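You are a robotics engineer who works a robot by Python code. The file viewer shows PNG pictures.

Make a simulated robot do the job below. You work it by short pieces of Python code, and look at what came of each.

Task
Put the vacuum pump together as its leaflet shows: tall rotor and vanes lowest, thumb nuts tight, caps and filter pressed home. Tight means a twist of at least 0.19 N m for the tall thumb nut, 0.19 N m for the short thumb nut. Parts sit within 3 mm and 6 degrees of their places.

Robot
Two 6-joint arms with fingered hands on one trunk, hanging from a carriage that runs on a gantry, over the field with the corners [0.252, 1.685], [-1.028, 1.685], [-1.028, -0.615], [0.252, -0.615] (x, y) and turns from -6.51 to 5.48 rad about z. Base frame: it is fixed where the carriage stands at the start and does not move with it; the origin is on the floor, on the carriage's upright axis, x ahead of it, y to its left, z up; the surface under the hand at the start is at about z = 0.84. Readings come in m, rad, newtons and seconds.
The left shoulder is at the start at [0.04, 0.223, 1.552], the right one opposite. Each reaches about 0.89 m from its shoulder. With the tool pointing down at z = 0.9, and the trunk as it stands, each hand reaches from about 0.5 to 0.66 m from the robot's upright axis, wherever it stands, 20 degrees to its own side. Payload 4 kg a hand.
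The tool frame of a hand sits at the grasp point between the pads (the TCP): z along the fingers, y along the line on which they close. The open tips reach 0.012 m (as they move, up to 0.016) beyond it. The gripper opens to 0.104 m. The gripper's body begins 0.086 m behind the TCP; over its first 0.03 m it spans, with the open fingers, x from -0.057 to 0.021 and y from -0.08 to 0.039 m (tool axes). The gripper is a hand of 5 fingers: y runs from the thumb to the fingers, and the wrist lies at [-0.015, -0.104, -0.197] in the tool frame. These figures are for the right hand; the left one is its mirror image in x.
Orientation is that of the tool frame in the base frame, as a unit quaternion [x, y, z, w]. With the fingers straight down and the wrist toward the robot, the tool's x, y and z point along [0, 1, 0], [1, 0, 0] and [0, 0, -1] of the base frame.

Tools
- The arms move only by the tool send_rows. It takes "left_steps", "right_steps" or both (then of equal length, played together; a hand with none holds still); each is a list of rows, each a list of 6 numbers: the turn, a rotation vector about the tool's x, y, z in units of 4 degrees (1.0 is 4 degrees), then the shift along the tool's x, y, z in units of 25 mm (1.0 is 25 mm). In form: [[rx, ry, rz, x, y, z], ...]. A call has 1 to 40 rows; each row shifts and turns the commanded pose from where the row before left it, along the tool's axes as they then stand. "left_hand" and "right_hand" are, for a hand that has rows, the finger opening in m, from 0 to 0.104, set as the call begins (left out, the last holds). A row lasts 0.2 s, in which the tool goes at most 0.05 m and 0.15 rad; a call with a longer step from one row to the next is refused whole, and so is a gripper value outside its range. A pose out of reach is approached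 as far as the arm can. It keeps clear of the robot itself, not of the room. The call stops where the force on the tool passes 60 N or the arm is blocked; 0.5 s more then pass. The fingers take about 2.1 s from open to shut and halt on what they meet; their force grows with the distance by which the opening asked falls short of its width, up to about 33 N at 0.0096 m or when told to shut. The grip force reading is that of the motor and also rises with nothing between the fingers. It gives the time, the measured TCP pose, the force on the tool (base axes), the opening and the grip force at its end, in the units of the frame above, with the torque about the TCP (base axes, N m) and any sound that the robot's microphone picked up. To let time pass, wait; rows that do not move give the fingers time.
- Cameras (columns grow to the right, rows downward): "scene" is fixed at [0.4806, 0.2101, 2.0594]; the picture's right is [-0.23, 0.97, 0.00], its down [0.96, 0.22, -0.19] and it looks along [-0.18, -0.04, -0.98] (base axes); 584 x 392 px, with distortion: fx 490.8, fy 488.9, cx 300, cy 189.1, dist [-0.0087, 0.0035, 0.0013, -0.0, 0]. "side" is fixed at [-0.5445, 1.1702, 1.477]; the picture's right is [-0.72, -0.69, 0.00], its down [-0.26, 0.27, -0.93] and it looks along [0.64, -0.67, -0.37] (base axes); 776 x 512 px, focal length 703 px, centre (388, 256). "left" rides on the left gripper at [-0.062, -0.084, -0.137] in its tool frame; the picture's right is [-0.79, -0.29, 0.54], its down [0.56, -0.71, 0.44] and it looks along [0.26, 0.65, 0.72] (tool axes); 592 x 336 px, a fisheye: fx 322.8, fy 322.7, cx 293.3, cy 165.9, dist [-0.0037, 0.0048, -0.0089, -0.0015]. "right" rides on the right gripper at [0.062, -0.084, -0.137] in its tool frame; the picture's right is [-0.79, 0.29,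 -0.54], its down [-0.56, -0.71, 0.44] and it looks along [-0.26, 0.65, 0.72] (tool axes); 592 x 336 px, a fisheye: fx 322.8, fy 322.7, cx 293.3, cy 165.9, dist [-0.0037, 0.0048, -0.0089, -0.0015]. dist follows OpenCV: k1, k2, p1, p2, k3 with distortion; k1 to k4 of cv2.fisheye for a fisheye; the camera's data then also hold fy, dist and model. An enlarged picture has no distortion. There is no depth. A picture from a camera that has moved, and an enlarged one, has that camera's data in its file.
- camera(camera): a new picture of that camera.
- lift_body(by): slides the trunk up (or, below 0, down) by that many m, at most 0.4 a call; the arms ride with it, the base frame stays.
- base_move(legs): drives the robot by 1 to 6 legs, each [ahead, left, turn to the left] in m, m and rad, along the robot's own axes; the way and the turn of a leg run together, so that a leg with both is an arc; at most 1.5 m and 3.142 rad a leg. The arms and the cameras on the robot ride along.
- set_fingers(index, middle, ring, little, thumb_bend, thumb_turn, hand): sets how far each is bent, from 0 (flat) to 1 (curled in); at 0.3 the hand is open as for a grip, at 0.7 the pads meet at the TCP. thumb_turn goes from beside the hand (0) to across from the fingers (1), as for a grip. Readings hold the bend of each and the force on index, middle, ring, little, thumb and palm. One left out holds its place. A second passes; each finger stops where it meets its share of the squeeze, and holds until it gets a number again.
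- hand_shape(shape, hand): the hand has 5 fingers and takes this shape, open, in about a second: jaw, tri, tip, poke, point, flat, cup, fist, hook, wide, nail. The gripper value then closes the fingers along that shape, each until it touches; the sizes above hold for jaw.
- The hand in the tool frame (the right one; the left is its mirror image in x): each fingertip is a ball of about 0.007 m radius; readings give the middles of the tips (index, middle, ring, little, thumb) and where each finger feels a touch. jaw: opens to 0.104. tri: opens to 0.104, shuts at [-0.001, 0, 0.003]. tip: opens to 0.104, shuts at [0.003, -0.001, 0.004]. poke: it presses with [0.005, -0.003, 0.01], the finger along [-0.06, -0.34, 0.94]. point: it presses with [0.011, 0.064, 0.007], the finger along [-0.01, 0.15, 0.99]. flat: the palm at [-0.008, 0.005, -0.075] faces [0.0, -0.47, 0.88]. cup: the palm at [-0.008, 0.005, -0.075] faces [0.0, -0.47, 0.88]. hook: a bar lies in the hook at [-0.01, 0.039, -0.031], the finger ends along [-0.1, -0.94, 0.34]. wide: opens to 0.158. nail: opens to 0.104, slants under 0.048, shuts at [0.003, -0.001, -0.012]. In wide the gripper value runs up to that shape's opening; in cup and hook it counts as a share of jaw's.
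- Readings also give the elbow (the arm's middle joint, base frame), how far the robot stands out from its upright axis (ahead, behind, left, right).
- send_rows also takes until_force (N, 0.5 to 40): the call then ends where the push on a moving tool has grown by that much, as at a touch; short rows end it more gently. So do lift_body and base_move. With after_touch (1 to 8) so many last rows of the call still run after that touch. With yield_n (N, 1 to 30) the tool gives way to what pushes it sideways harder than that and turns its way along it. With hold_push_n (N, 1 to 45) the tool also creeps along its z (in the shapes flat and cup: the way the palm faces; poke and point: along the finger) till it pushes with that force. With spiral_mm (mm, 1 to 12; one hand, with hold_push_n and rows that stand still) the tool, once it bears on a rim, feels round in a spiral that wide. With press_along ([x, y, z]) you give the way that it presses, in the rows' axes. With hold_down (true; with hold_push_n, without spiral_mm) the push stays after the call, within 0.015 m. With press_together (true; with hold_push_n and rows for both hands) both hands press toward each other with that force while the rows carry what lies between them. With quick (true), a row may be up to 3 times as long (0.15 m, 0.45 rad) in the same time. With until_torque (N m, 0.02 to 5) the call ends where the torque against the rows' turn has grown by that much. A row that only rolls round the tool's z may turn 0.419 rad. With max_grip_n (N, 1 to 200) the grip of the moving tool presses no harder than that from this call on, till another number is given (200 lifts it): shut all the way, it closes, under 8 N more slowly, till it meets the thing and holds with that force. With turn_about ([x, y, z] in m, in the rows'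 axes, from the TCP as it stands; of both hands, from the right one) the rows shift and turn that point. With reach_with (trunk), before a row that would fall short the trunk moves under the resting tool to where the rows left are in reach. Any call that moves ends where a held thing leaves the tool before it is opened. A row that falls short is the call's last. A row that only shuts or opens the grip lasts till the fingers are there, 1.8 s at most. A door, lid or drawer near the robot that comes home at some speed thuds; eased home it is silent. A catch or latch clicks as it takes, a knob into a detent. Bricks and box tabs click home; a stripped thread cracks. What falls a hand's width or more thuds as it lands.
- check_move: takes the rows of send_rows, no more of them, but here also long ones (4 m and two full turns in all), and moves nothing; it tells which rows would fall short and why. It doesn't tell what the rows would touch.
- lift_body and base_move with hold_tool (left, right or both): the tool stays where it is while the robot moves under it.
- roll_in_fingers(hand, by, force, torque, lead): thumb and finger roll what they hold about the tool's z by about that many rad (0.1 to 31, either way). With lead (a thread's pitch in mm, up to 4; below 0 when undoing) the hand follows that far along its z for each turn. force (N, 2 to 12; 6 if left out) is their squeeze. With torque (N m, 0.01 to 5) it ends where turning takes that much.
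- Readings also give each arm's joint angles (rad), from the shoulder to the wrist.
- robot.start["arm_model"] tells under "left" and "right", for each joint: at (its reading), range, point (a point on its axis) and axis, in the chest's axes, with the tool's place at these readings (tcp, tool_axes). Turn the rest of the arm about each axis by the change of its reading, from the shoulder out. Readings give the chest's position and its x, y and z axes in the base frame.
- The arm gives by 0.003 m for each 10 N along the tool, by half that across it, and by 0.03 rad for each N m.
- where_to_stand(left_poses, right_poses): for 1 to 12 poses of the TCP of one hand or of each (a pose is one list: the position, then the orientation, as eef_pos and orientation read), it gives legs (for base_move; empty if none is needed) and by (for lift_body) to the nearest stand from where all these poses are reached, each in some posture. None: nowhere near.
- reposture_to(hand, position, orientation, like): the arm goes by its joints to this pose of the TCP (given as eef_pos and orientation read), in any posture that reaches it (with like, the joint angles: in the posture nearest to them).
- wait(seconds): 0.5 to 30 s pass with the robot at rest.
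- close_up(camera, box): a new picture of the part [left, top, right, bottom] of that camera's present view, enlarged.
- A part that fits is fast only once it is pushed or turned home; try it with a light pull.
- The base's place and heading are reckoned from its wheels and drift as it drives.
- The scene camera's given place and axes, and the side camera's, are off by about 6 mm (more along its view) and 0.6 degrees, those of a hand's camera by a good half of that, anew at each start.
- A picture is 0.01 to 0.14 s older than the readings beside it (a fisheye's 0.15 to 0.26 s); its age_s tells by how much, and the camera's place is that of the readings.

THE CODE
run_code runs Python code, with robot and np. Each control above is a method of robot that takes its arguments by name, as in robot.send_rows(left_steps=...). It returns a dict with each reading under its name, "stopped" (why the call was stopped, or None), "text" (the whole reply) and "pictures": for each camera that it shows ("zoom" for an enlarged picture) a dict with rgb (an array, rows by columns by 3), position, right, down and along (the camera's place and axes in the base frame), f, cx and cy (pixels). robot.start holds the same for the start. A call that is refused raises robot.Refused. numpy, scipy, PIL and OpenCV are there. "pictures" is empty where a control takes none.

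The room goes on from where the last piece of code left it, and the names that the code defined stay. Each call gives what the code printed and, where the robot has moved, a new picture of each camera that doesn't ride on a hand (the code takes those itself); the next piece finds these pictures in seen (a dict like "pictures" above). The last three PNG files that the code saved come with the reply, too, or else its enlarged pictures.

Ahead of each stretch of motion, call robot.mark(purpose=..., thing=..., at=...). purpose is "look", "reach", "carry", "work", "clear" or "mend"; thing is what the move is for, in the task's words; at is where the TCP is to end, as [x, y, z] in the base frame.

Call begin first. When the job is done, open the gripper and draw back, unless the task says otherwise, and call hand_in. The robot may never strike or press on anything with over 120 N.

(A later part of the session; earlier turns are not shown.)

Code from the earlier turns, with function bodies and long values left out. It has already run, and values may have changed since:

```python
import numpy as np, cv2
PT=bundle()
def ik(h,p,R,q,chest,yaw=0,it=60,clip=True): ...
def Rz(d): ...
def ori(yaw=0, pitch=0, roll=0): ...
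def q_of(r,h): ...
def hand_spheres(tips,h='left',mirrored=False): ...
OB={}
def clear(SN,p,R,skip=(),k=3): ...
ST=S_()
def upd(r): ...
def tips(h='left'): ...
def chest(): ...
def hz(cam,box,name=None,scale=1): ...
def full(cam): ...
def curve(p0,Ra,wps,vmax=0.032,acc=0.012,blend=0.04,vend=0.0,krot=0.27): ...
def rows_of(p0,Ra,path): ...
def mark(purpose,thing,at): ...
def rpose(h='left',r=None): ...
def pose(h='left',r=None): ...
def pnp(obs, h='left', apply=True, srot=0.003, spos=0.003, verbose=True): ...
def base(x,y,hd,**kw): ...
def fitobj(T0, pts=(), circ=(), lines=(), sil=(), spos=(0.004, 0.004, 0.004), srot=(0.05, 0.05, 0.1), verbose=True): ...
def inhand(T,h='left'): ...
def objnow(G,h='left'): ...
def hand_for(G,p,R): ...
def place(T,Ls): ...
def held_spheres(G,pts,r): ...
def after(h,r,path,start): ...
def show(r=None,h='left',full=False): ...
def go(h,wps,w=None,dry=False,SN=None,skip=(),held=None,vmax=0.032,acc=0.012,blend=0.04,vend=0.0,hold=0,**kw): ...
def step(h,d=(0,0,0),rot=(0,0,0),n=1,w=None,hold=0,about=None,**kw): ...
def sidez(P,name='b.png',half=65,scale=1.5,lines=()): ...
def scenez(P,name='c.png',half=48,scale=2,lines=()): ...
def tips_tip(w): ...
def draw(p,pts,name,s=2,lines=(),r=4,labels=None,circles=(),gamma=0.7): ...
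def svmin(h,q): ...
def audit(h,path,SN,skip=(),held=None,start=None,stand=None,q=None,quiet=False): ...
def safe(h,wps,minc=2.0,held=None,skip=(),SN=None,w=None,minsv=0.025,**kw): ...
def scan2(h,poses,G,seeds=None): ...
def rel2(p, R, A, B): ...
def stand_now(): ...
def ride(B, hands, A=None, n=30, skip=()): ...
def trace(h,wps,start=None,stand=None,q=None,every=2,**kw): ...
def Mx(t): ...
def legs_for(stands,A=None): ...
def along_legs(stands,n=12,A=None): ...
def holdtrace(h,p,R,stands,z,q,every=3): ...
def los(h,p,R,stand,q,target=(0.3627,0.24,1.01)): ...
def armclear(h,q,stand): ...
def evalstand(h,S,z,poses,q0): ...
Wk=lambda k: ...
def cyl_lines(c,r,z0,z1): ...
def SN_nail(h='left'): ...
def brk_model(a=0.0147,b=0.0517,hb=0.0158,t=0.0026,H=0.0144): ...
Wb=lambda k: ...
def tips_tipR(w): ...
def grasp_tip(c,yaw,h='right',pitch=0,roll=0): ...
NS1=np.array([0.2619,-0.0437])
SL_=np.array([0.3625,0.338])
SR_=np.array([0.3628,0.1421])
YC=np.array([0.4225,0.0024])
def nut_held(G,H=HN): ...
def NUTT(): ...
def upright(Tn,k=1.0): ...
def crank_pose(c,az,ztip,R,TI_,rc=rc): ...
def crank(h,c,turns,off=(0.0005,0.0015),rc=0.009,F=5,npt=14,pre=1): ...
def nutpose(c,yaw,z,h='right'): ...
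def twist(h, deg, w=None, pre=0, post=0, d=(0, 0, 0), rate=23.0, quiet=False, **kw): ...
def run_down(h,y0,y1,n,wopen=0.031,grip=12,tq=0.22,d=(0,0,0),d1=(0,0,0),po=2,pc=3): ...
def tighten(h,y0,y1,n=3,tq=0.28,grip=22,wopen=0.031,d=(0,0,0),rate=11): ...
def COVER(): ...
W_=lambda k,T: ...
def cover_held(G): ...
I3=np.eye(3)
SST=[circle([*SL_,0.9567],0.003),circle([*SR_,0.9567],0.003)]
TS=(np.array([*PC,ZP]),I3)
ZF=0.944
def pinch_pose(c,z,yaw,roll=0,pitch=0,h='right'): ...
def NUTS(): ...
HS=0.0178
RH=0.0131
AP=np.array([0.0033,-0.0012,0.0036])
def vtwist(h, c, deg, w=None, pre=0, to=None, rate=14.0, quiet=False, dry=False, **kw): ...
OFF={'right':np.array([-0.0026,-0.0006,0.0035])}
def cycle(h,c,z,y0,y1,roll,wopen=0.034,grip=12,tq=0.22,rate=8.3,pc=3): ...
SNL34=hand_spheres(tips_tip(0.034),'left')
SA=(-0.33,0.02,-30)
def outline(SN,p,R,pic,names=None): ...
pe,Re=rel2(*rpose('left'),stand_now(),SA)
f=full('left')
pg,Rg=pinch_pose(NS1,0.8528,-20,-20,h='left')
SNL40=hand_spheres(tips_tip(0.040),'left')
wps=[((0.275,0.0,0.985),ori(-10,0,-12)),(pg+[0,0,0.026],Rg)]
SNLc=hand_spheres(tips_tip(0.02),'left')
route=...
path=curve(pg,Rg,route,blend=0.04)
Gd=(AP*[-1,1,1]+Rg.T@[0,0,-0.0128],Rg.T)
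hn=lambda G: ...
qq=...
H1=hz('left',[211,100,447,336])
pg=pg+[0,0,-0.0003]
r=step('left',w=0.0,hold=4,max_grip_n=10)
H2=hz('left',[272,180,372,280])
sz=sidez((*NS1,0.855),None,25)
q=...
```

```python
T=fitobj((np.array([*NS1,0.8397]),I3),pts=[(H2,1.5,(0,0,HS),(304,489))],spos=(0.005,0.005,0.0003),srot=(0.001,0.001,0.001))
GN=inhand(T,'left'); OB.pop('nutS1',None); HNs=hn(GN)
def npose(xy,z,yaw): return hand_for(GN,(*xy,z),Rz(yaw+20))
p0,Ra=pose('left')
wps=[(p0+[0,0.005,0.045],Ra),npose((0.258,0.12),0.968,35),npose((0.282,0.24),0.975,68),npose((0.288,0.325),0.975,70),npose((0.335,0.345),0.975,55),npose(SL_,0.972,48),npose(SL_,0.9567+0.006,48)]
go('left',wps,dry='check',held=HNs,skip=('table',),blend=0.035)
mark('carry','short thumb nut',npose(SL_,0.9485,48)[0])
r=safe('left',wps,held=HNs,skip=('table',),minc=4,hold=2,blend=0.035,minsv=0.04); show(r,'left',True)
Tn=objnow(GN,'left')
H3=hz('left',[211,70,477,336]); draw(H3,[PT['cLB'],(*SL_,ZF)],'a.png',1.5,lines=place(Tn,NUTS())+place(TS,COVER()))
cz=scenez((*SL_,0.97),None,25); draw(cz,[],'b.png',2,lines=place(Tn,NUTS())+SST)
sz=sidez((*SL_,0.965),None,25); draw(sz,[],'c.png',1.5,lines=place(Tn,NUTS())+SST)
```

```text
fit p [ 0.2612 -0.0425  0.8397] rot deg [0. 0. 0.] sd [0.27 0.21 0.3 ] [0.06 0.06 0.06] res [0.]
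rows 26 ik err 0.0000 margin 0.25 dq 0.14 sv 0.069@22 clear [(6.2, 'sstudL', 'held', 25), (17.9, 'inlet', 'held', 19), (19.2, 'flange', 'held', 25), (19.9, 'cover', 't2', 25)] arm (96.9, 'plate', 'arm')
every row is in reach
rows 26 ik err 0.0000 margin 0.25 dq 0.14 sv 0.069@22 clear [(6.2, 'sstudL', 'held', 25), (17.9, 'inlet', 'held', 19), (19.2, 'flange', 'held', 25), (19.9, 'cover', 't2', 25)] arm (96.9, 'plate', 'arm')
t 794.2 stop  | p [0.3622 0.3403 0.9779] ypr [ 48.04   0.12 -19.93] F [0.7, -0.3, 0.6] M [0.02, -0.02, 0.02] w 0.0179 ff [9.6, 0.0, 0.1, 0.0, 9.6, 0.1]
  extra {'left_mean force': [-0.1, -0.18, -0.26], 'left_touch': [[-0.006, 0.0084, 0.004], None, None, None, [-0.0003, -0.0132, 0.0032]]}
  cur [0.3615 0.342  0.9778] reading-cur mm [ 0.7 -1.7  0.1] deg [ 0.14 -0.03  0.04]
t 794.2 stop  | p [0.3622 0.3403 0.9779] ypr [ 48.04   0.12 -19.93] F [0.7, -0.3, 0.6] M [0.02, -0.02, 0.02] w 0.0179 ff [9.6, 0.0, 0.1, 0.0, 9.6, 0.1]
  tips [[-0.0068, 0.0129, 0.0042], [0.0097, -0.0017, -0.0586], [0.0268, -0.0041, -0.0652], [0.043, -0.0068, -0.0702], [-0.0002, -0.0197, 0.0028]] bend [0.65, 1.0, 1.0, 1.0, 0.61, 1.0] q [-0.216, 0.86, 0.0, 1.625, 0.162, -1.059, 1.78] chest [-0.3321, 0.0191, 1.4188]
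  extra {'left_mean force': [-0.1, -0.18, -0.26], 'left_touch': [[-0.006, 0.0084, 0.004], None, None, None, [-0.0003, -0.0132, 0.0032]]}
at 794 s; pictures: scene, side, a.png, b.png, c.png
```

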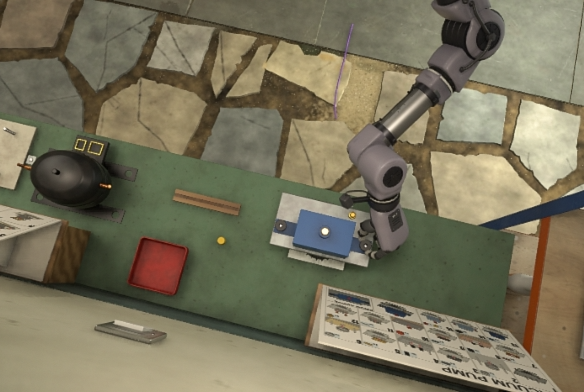

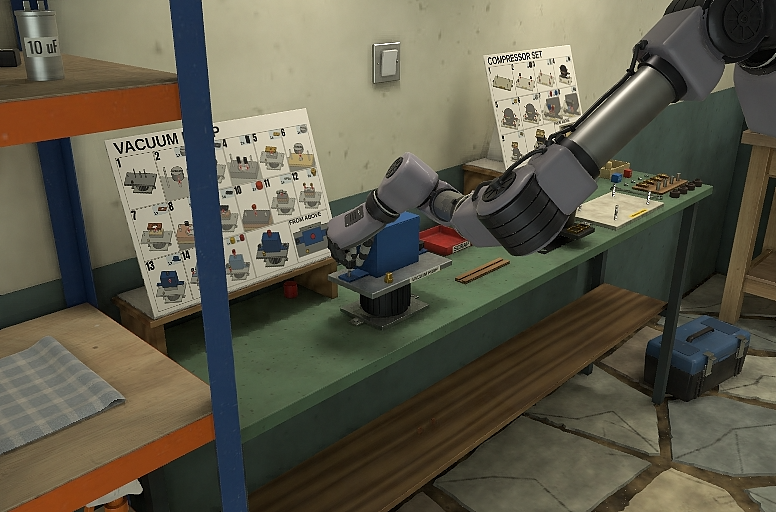

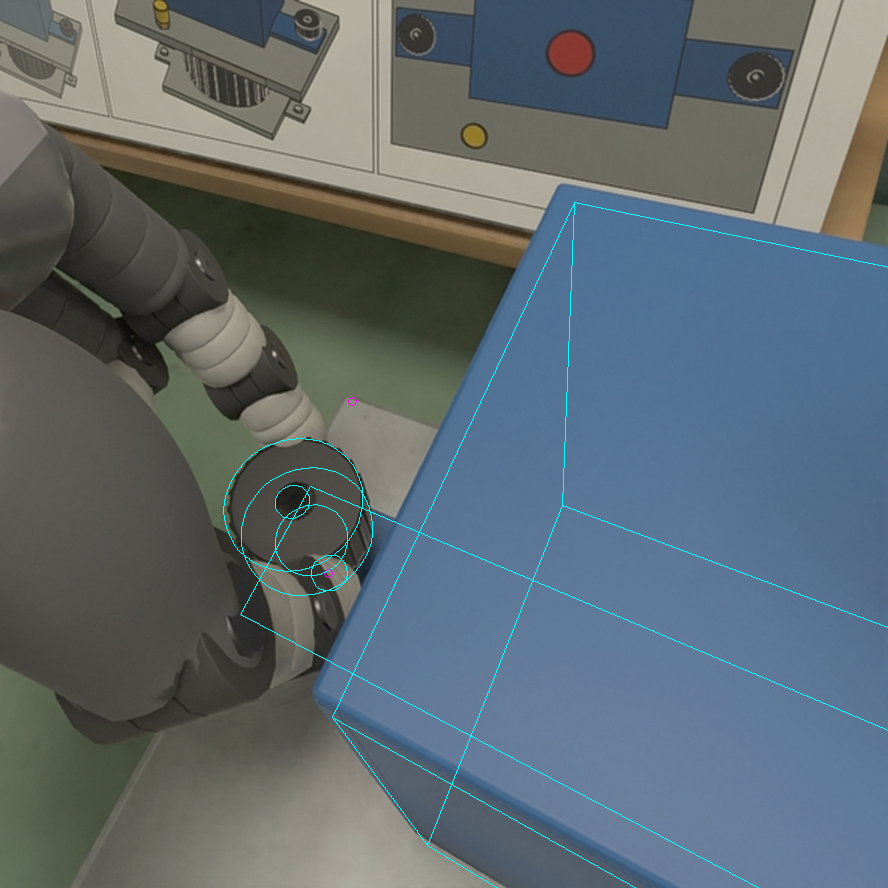

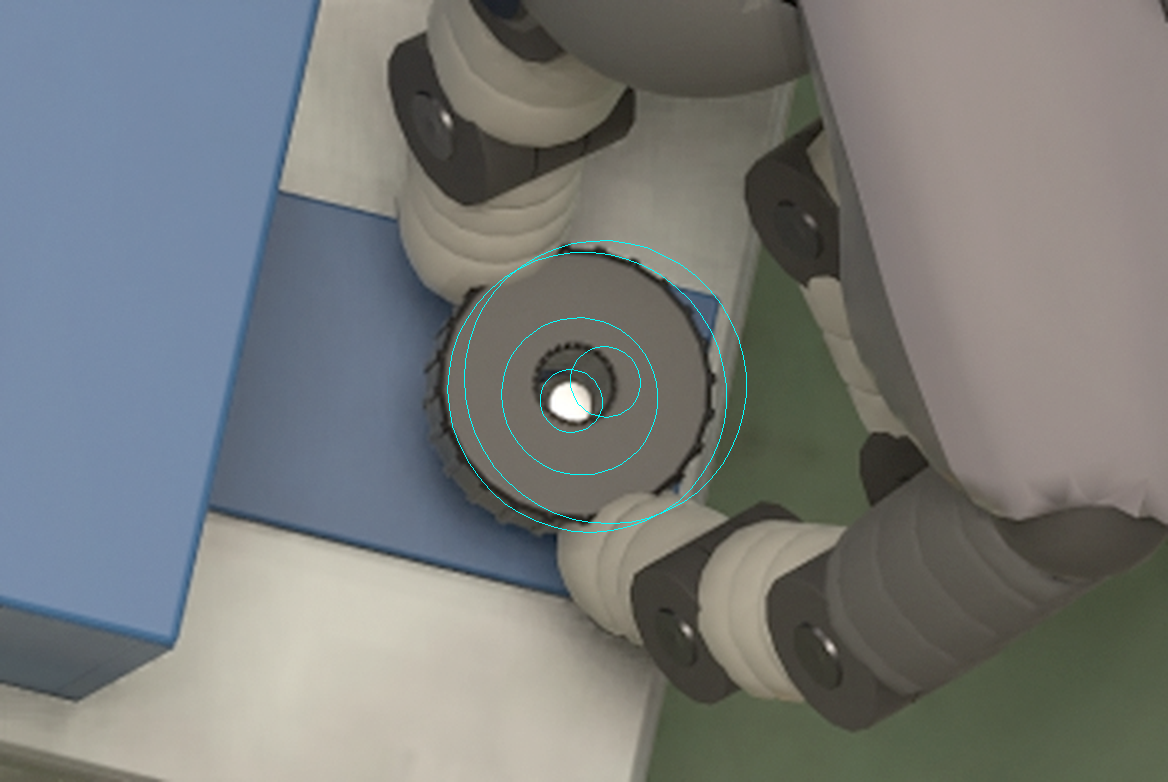

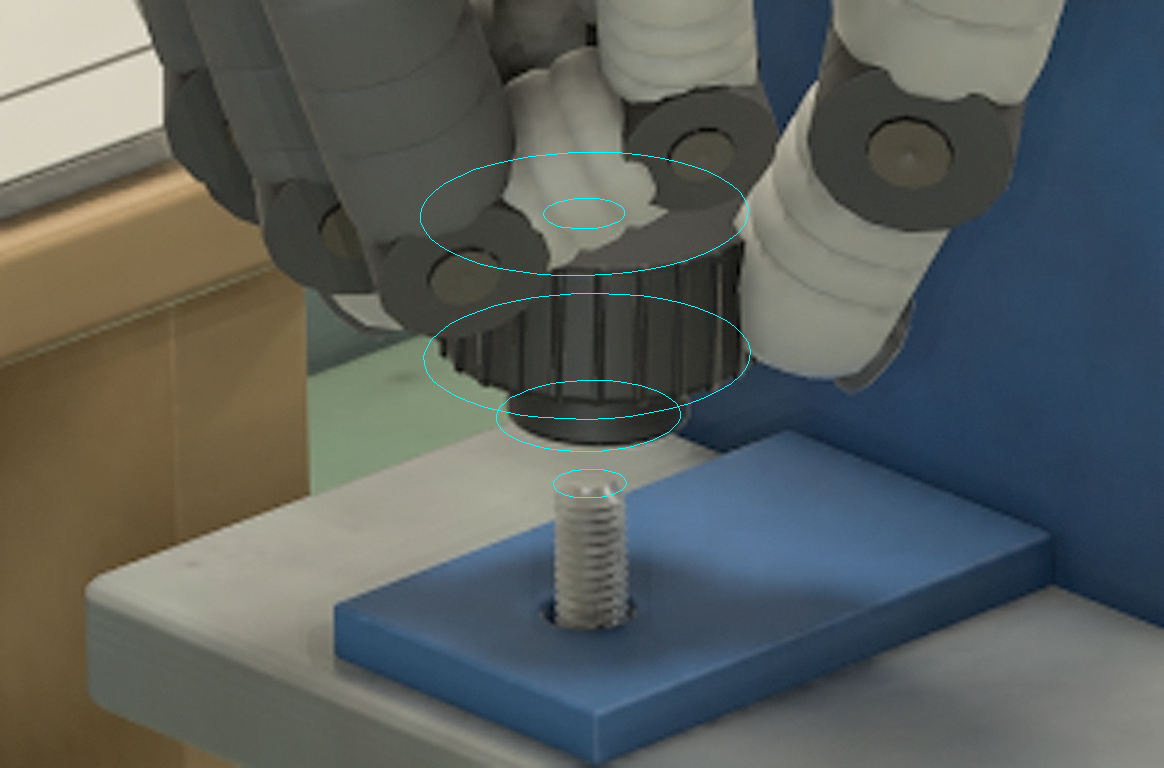

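```python
Tn=fitobj(Tn,pts=[(cz,2,(0,0,HS),(575,384))],circ=[(sz,1.5,(0,0,0),0.0075,[(598,444),(540,436),(660,433)]),(sz,1.5,(0,0,HS),RH,[(600,266),(700,256)]),(cz,2,(0,0,0.006),RH,[(427,390),(447,470),(510,522)])],sil=[(sz,1.5,(0,0,0),0.0075,[(506,404),(689,404)])],spos=(0.004,0.004,0.004),srot=(0.03,0.03,0.001))
print('axis',Tn[1][:,2],'off mm',1000*(Tn[0]-[*SL_,0.9567]))
dT=Tn[0]-objnow(GN,'left')[0]; p0,Ra=pose('left'); ST.cur['left']=(p0+dT,Ra); GN=inhand(Tn,'left')
draw(cz,[],'b.png',2,lines=place(Tn,NUTS())+SST); draw(sz,[],'c.png',1.5,lines=place(Tn,NUTS())+SST)
tg=np.array([*SL_,0.9567])
path=[hand_for(GN,tg+[0,0,dz],Tn[1]) for dz in (0.005,0.003,0.0015)]
st=pose('left'); r=upd(robot.send_rows(left_steps=rows_of(*st,path)+[[0.]*6],until_force=2.5)); after('left',r,path,st)
Tn=objnow(GN,'left')
cz=scenez((*SL_,0.97),None,25); draw(cz,[],'a.png',2,lines=place(Tn,NUTS())+SST)
```

```text
fit p [0.3636 0.336  0.9624] rot deg [ 0.89 -1.86 67.99] sd [0.16 0.16 0.14] [0.76 0.62 0.06] res [ 0.1  0.   0.  -0.2 -0.   0.1 -0.2  0.1 -0.1 -0.  -0. ]
axis [-0.0172 -0.0292  0.9994] off mm [ 1.1187 -2.0379  5.6876]
t 795.2 stop  | p [0.3596 0.3431 0.9741] ypr [ 48.14   0.06 -19.83] F [0.4, -0.2, 0.4] M [0.0, 0.0, -0.03] w 0.0179 ff [9.5, 0.0, 0.0, 0.1, 9.5, 0.0]
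  extra {'left_touch': [[-0.0068, 0.0091, 0.0036], None, None, None, [-0.0004, -0.014, 0.0026]]}
  cur [0.3615 0.342  0.9733] reading-cur mm [-1.9  1.1  0.8] deg [0.16 0.09 0.14]
at 795 s; pictures: scene, side, b.png, c.png, a.png
```

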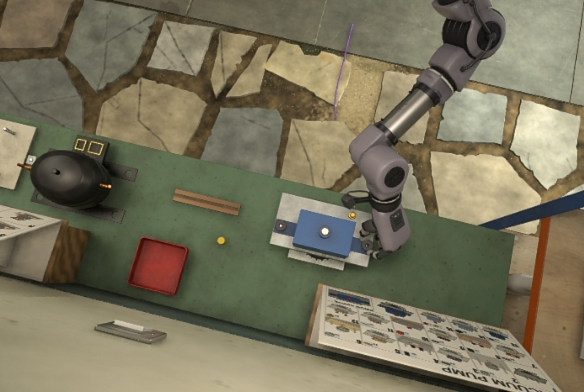

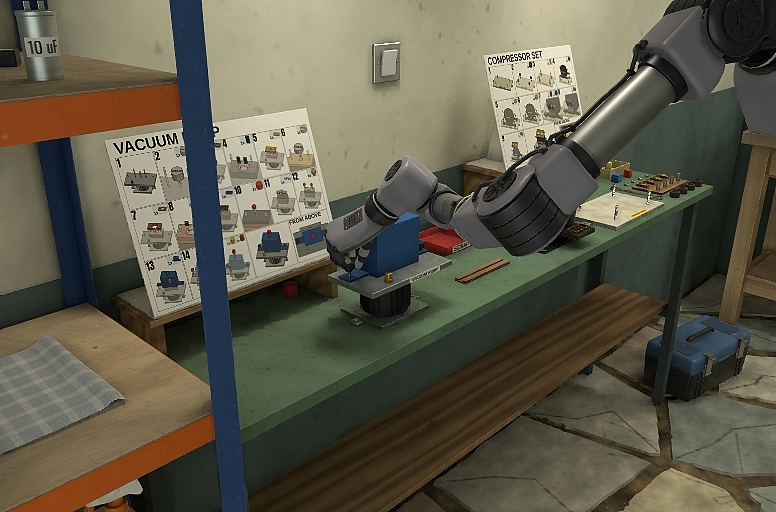

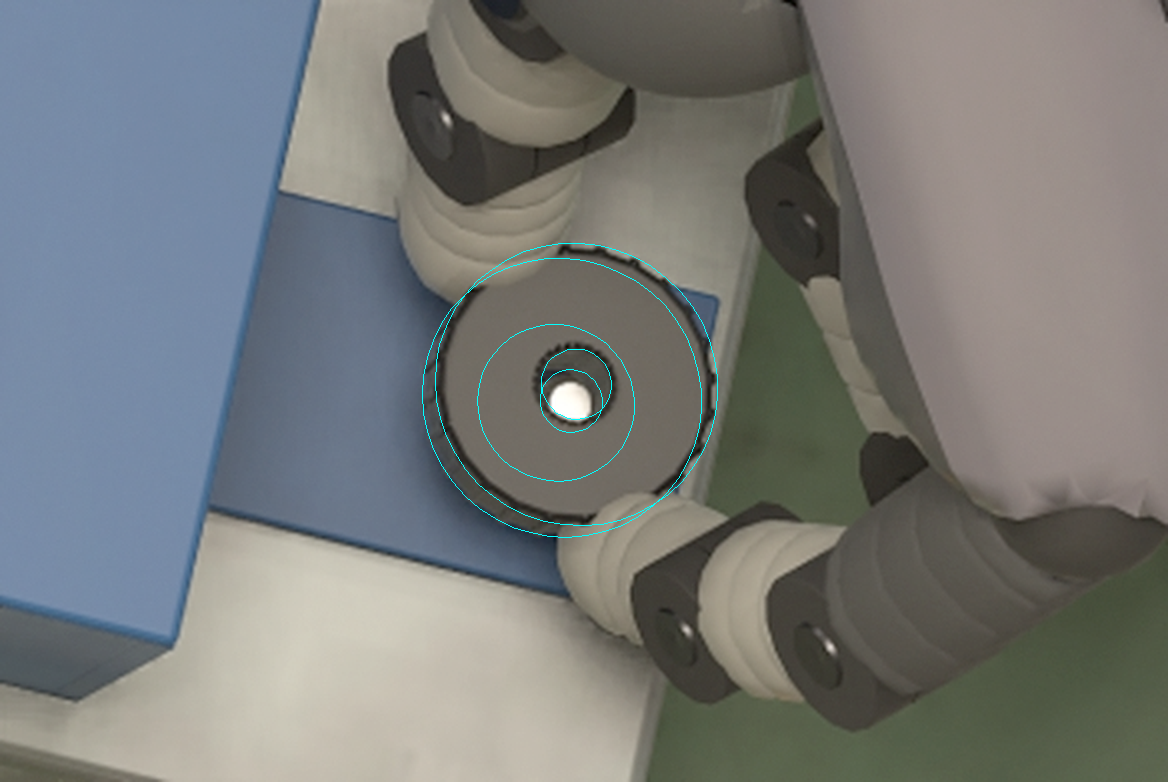

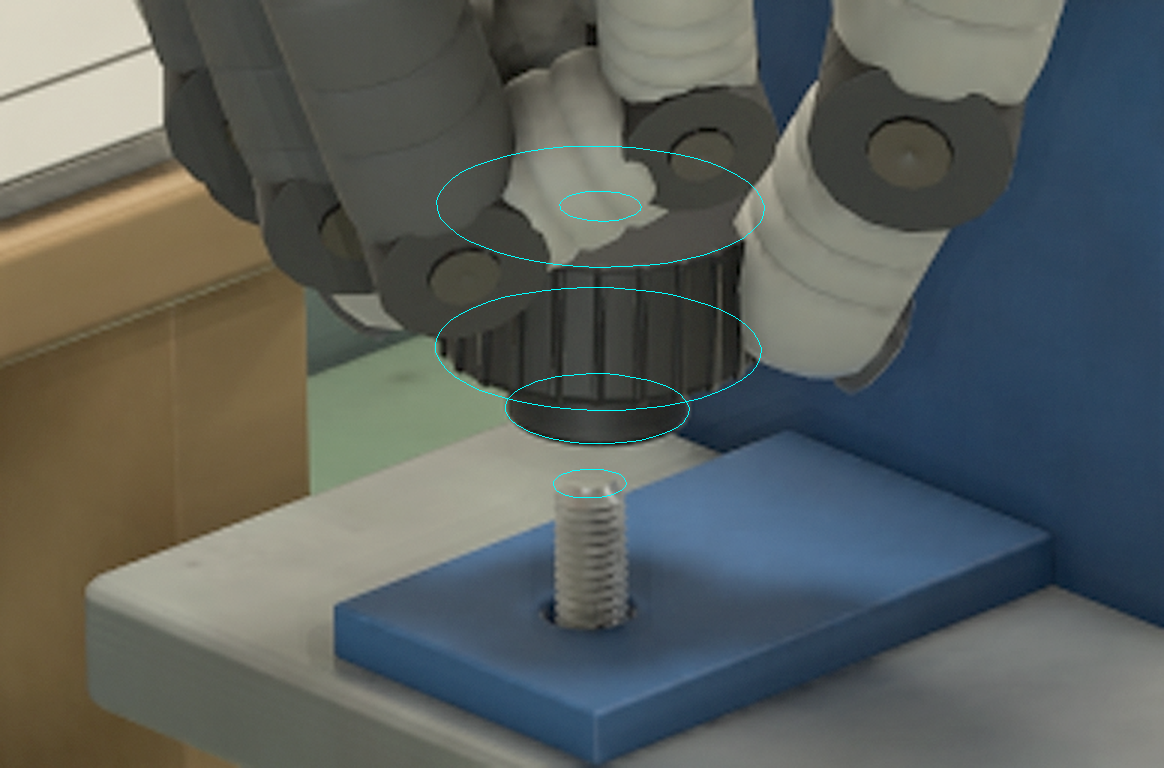

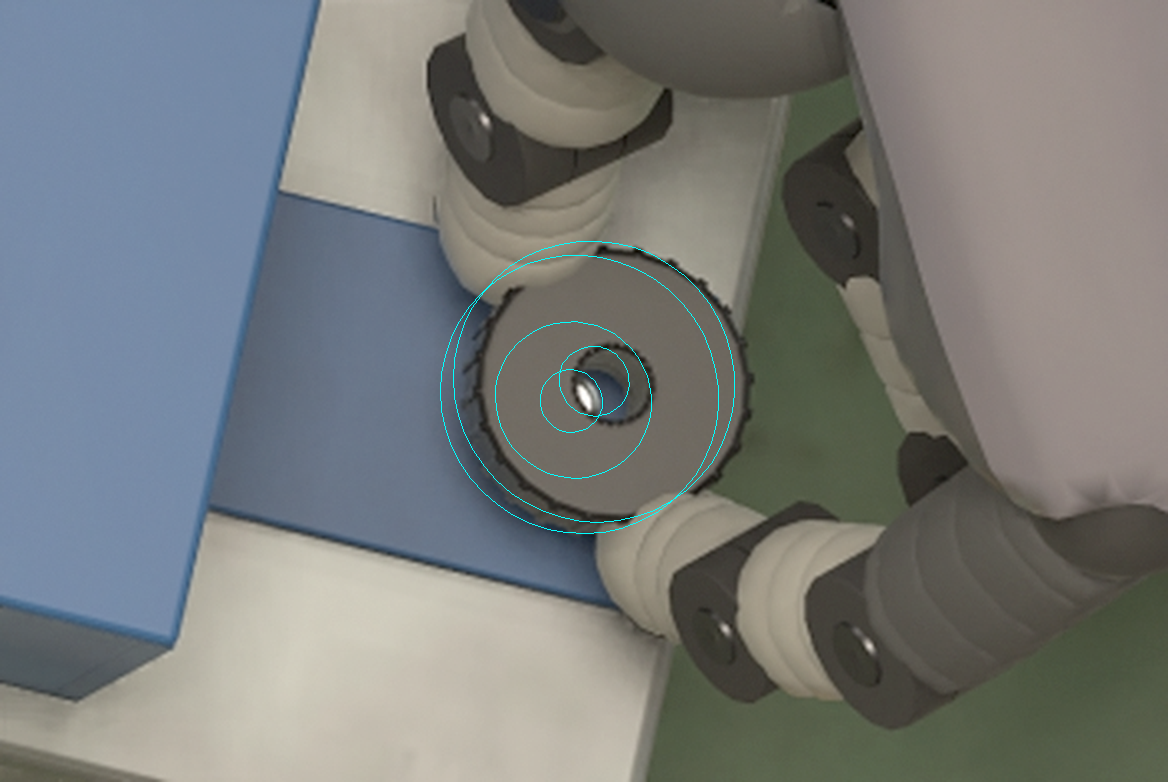

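```python
p0,Ra=pose('left'); ST.cur['left']=(p0+[-0.0002,0.0014,0],Ra)
path=[hand_for(GN,tg+[0,0,0.001],Tn[1])]
st=pose('left'); r=upd(robot.send_rows(left_steps=rows_of(*st,path)+[[0.]*6],until_force=2.5)); after('left',r,path,st)
Tn=objnow(GN,'left')
cz=scenez((*SL_,0.97),None,25); draw(cz,[],'a.png',2,lines=place(Tn,NUTS())+SST)
sz=sidez((*SL_,0.965),None,25); draw(sz,[],'c.png',1.5,lines=place(Tn,NUTS())+SST)
```

```text
t 795.9 stop  | p [0.3604 0.3412 0.9726] ypr [ 48.14   0.06 -19.83] F [0.6, 0.5, 0.1] M [-0.02, 0.0, -0.02] w 0.0179 ff [9.6, 0.1, 0.0, 0.0, 9.6, 0.0]
  extra {'left_touch': [[-0.0057, 0.0089, 0.0046], None, None, None, [-0.001, -0.0138, 0.0031]]}
  cur [0.3615 0.342  0.9728] reading-cur mm [-1.1 -0.8 -0.2] deg [0.16 0.09 0.14]
at 796 s; pictures: scene, side, a.png, c.png
```

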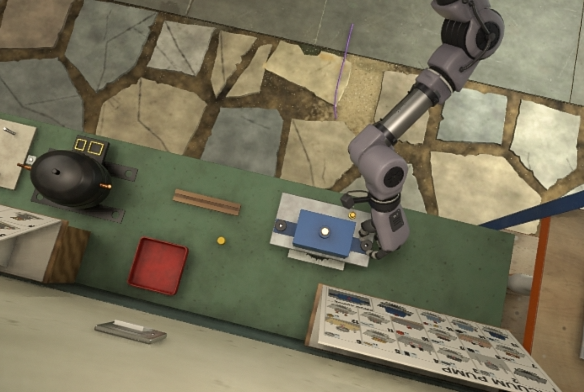

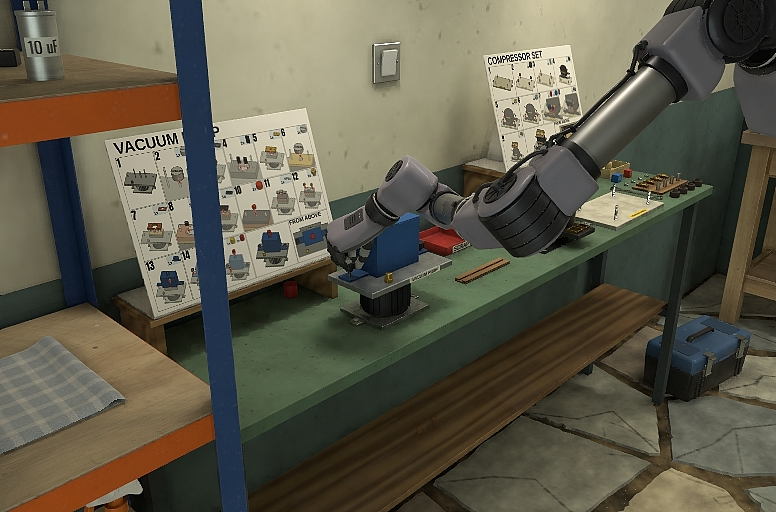

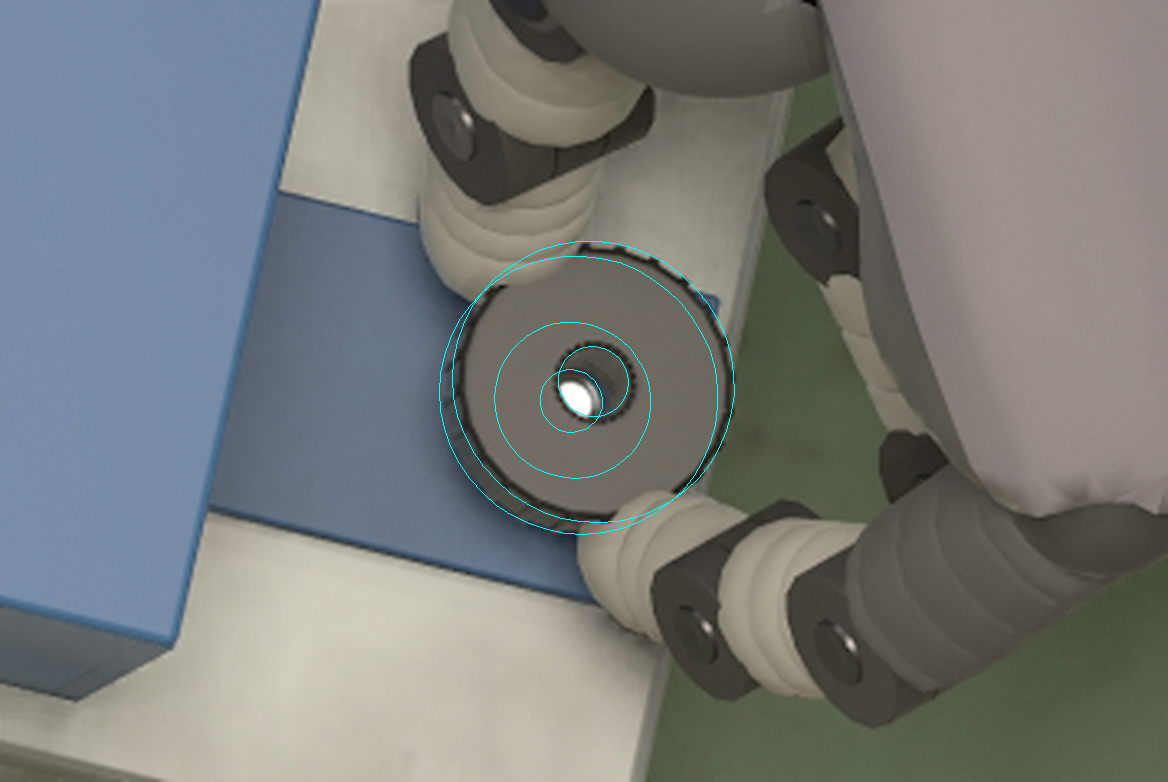

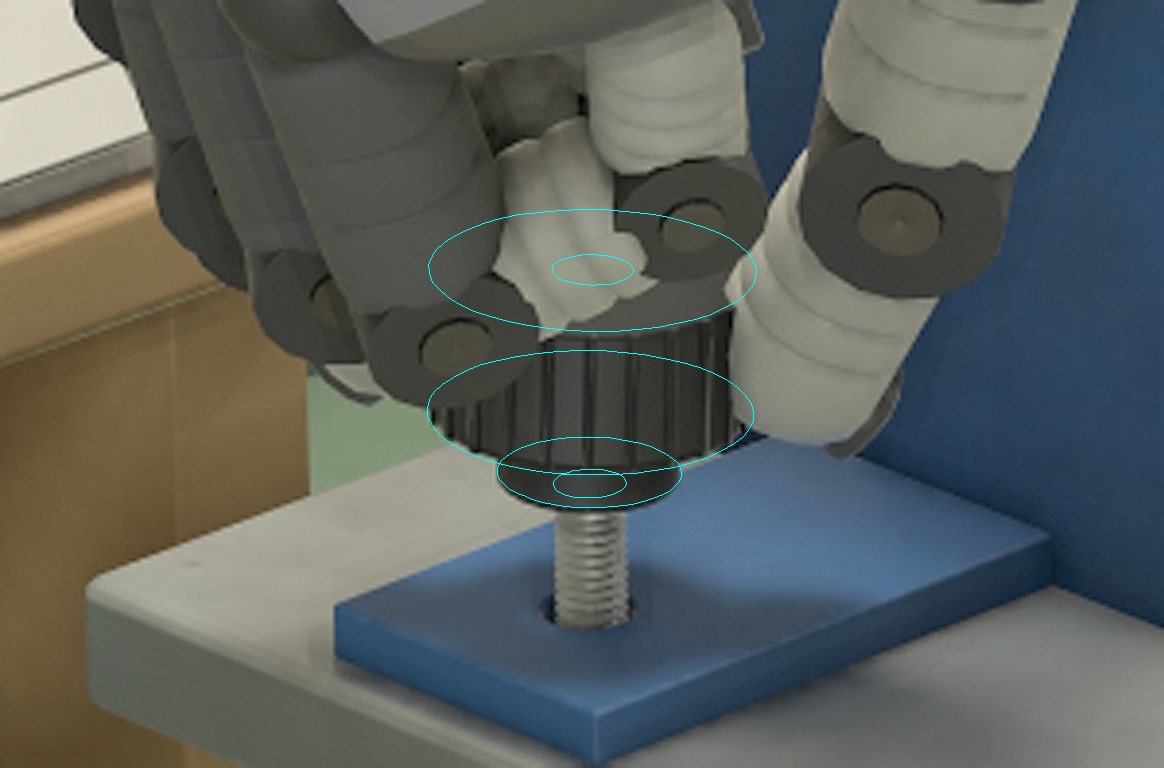

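```python
path=[hand_for(GN,tg+[0,0,dz],Tn[1]) for dz in (-0.0005,-0.002,-0.004,-0.006,-0.0073,-0.0085,-0.0096,-0.0106,-0.0116,-0.0126)]
st=pose('left'); r=upd(robot.send_rows(left_steps=rows_of(*st,path),until_force=2.5)); after('left',r,path,st); show(r,'left',True)
print(objnow(GN,'left')[0])
SEATL=lambda dz=0: place((np.array([*SL_,ZF+dz]),I3),NUTS())
cz=scenez((*SL_,0.96),None,25); draw(cz,[],'a.png',2,lines=SST)
sz=sidez((*SL_,0.955),None,25); draw(sz,[],'c.png',1.5,lines=SEATL())
for y in (55,40,20,0,-10,-20,-30,-36):
    q,e,m,pt=ik('left',*pinch_pose(SL_,0.959,y,-20,h='left'),q_of(ST.last,'left') if y==55 else q,*chest()); print(y,np.round(q,2),'sv %.3f'%svmin('left',q),clear(SNL34,*pinch_pose(SL_,0.958,y,-20,h='left'),skip=('sstudL','flange','plate'),k=2))
```

```text
t 798.2 stop stopped in row 9 (left hand): the force on the tool changed by as much as was asked; the commanded pose now lies on the row's line, as far along as th | p [0.3612 0.3414 0.9646] ypr [ 48.14   0.06 -19.83] F [0.1, -0.4, 1.2] M [-0.01, 0.01, 0.02] w 0.0193 ff [10.0, 0.0, 0.0, 0.1, 10.5, 0.1]
  extra {'left_touch': [[-0.0063, 0.0102, 0.0041], None, None, None, [-0.0012, -0.0136, 0.0022]]}
  cur [0.3615 0.342  0.9646] reading-cur mm [-0.3 -0.6  0. ] deg [0.16 0.09 0.14]
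t 798.2 stop stopped in row 9 (left hand): the force on the tool changed by as much as was asked; the commanded pose now lies on the row's line, as far along as th | p [0.3612 0.3414 0.9646] ypr [ 48.14   0.06 -19.83] F [0.1, -0.4, 1.2] M [-0.01, 0.01, 0.02] w 0.0193 ff [10.0, 0.0, 0.0, 0.1, 10.5, 0.1]
  tips [[-0.0064, 0.0136, 0.0036], [0.0097, -0.0017, -0.0586], [0.0268, -0.0041, -0.0652], [0.043, -0.0068, -0.0702], [-0.0008, -0.0186, 0.0017]] bend [0.64, 1.0, 1.0, 1.0, 0.61, 1.0] q [-0.204, 0.826, 0.0, 1.587, 0.136, -1.031, 1.765] chest [-0.3321, 0.019, 1.4188]
  extra {'left_touch': [[-0.0063, 0.0102, 0.0041], None, None, None, [-0.0012, -0.0136, 0.0022]]}
[0.3625 0.338  0.9495]
55 [-0.16  0.77  1.57  0.08 -1.13  1.83] sv 0.102 [(13.0, 'cover', 'tT'), (32.9, 'motor', 'tT')]
40 [-0.26  0.88  1.57  0.22 -0.89  1.67] sv 0.089 [(17.9, 'cover', 'tT'), (34.1, 'inlet', 't2')]
20 [-0.33  1.    1.53  0.51 -0.61  1.29] sv 0.064 [(25.7, 'cover', 'tT'), (37.3, 'inlet', 'tT')]
0 [-0.27  1.08  1.44  1.13 -0.52  0.52] sv 0.051 [(27.0, 'cover', 'iT'), (43.3, 'inlet', 'tT')]
-10 [-0.17  1.09  1.34  1.45 -0.61  0.07] sv 0.056 [(22.8, 'cover', 'iT'), (41.6, 'motor', 'iT')]
-20 [-0.03  1.06  1.2   1.62 -0.79 -0.29] sv 0.059 [(17.5, 'cover', 'i2'), (38.2, 'motor', 'iT')]
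-30 [ 0.14  1.01  1.02  1.65 -1.01 -0.57] sv 0.051 [(12.2, 'cover', 'i2'), (35.2, 'motor', 'iT')]
-36 [ 0.27  0.97  0.89  1.62 -1.14 -0.72] sv 0.043 [(9.3, 'cover', 'i2'), (33.6, 'motor', 'iT')]
at 798 s; pictures: scene, side, a.png, c.png
```

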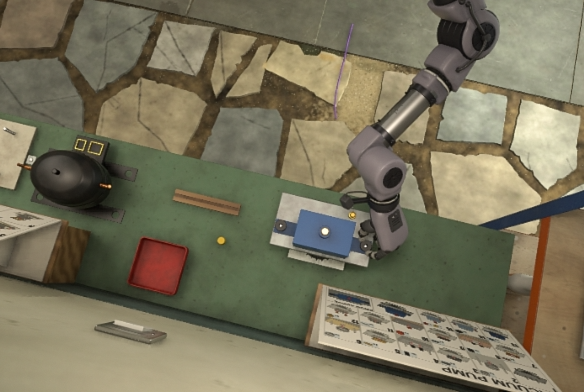

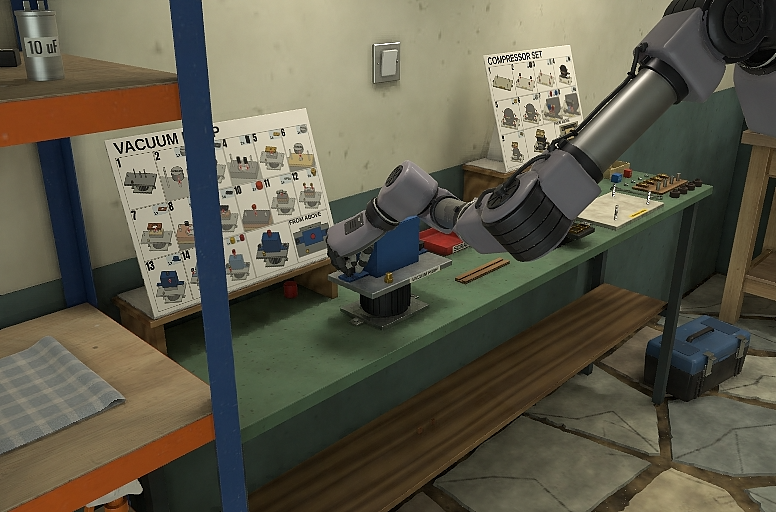

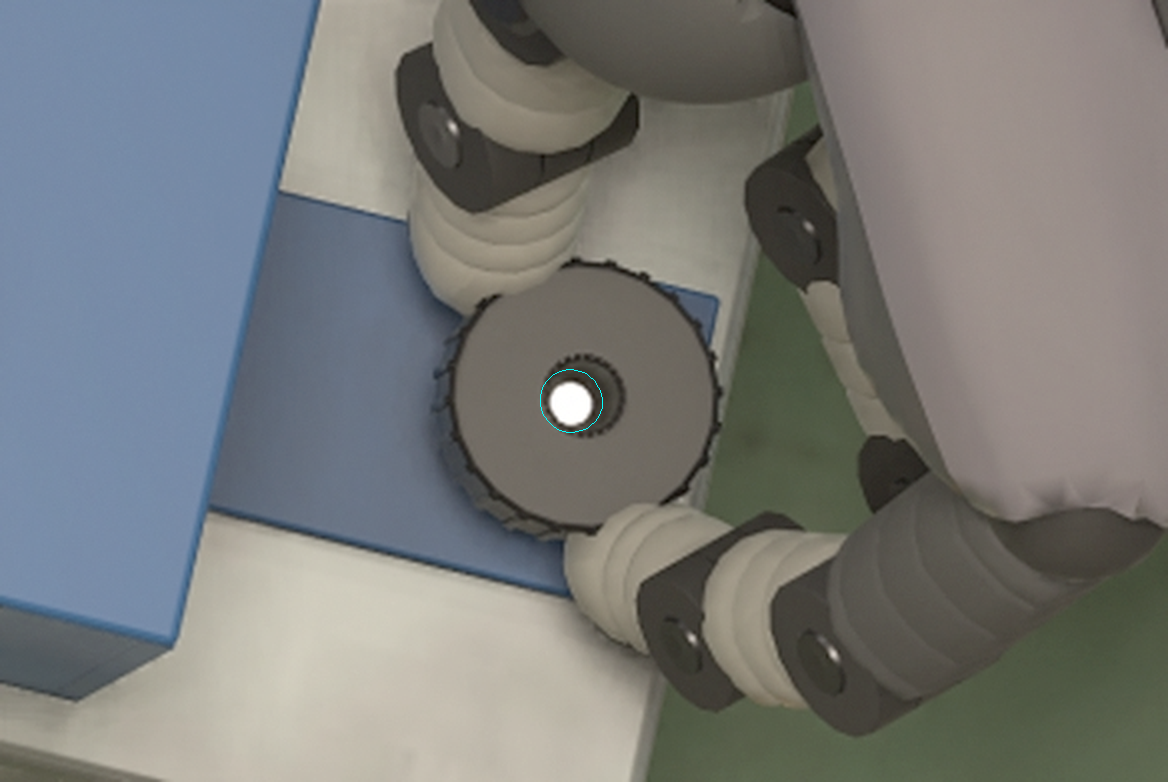

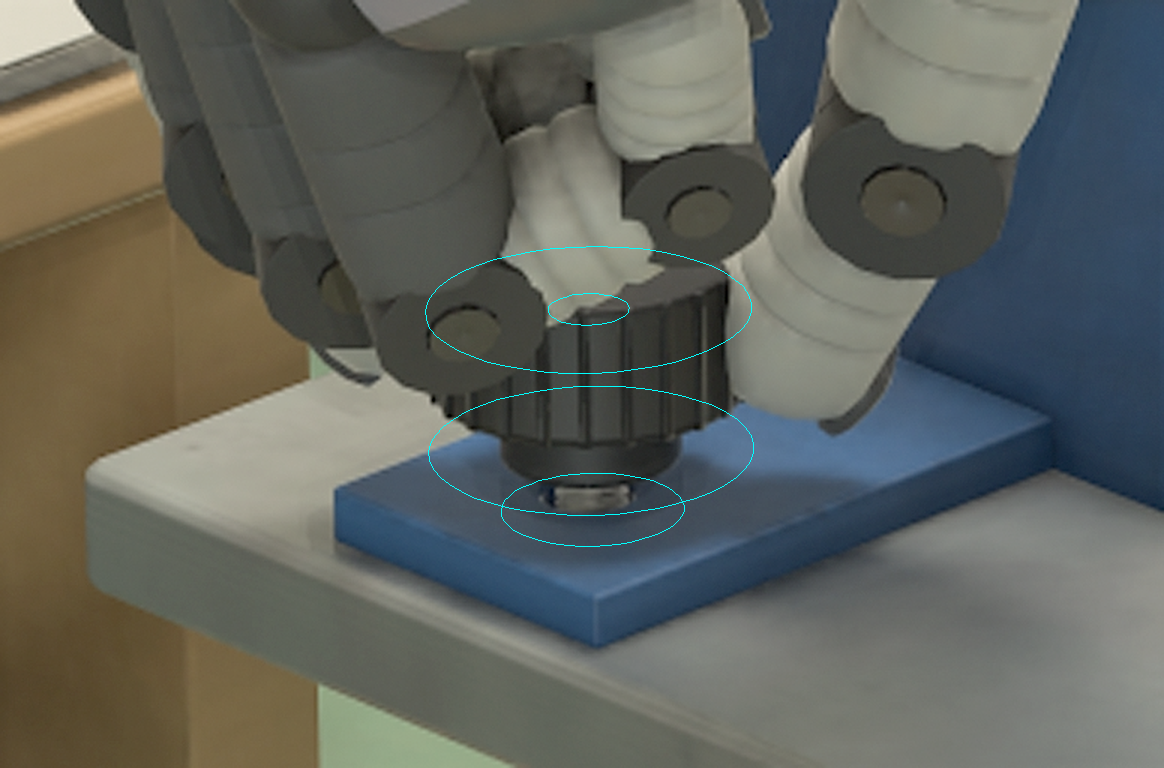

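```python
import inspect
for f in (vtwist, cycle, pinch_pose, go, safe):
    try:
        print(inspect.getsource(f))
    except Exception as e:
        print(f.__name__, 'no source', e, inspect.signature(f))
print(OFF)
print(pose('left'), rpose('left'))
```

```text
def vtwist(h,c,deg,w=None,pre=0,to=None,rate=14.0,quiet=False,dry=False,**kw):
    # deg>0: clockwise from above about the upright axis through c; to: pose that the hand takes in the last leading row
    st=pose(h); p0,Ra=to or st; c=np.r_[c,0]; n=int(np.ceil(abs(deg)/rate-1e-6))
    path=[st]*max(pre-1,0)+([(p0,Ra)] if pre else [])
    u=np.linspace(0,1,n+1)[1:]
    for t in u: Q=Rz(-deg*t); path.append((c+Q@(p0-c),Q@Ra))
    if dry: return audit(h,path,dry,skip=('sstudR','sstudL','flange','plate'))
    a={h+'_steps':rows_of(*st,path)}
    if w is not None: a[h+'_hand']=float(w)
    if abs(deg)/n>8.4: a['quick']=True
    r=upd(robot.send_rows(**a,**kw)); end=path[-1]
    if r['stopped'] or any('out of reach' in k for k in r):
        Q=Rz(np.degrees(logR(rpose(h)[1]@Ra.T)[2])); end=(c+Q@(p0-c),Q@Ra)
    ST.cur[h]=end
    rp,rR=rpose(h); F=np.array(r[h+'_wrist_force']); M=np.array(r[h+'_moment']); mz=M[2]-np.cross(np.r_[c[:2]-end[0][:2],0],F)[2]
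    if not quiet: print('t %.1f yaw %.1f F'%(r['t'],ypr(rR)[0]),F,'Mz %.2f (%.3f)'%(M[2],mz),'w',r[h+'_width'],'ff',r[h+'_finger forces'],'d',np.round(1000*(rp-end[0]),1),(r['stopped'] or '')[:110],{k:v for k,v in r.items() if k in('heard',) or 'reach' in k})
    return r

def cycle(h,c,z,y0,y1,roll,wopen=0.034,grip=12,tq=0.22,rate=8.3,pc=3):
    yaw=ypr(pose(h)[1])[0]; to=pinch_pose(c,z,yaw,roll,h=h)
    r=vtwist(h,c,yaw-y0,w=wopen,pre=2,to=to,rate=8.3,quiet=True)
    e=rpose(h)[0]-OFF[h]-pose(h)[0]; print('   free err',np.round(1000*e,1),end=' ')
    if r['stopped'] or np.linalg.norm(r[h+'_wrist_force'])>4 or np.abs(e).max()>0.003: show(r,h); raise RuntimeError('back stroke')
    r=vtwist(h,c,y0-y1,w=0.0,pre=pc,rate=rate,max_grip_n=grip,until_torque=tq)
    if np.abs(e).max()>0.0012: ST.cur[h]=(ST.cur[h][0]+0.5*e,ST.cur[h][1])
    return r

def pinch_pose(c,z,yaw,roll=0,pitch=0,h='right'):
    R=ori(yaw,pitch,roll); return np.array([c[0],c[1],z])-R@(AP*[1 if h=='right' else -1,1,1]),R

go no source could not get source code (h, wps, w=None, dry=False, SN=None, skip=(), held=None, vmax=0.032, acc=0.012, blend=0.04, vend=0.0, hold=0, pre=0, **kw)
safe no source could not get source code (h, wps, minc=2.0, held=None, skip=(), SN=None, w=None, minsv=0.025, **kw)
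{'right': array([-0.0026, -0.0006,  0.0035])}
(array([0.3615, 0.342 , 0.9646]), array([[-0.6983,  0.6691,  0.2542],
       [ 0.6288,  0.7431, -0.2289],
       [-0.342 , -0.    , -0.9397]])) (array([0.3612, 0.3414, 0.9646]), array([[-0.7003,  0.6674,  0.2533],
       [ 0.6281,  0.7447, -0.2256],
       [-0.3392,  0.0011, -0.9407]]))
at 798 s; pictures: none, as the robot has not moved
```

```python
a=scenez(np.r_[SL_,0.955],None,0.05) if False else None
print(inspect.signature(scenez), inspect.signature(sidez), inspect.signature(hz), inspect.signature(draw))
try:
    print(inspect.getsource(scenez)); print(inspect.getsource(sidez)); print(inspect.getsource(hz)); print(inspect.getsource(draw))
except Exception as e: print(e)
print(SL_, ZF)
```

```text
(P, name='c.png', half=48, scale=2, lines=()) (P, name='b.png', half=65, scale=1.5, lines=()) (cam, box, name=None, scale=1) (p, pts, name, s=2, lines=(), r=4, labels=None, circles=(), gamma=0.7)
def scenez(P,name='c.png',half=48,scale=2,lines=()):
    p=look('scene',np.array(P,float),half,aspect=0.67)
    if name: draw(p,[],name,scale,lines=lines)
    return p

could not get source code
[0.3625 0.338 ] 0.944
at 798 s; pictures: none, as the robot has not moved
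```

```python
p=scenez(np.r_[SL_,0.955],'c.png',half=30,lines=SEATL())
q=hz('left',[211,100,447,336],'a.png',1.5)
```

```text
at 798 s; pictures: c.png, a.png
```

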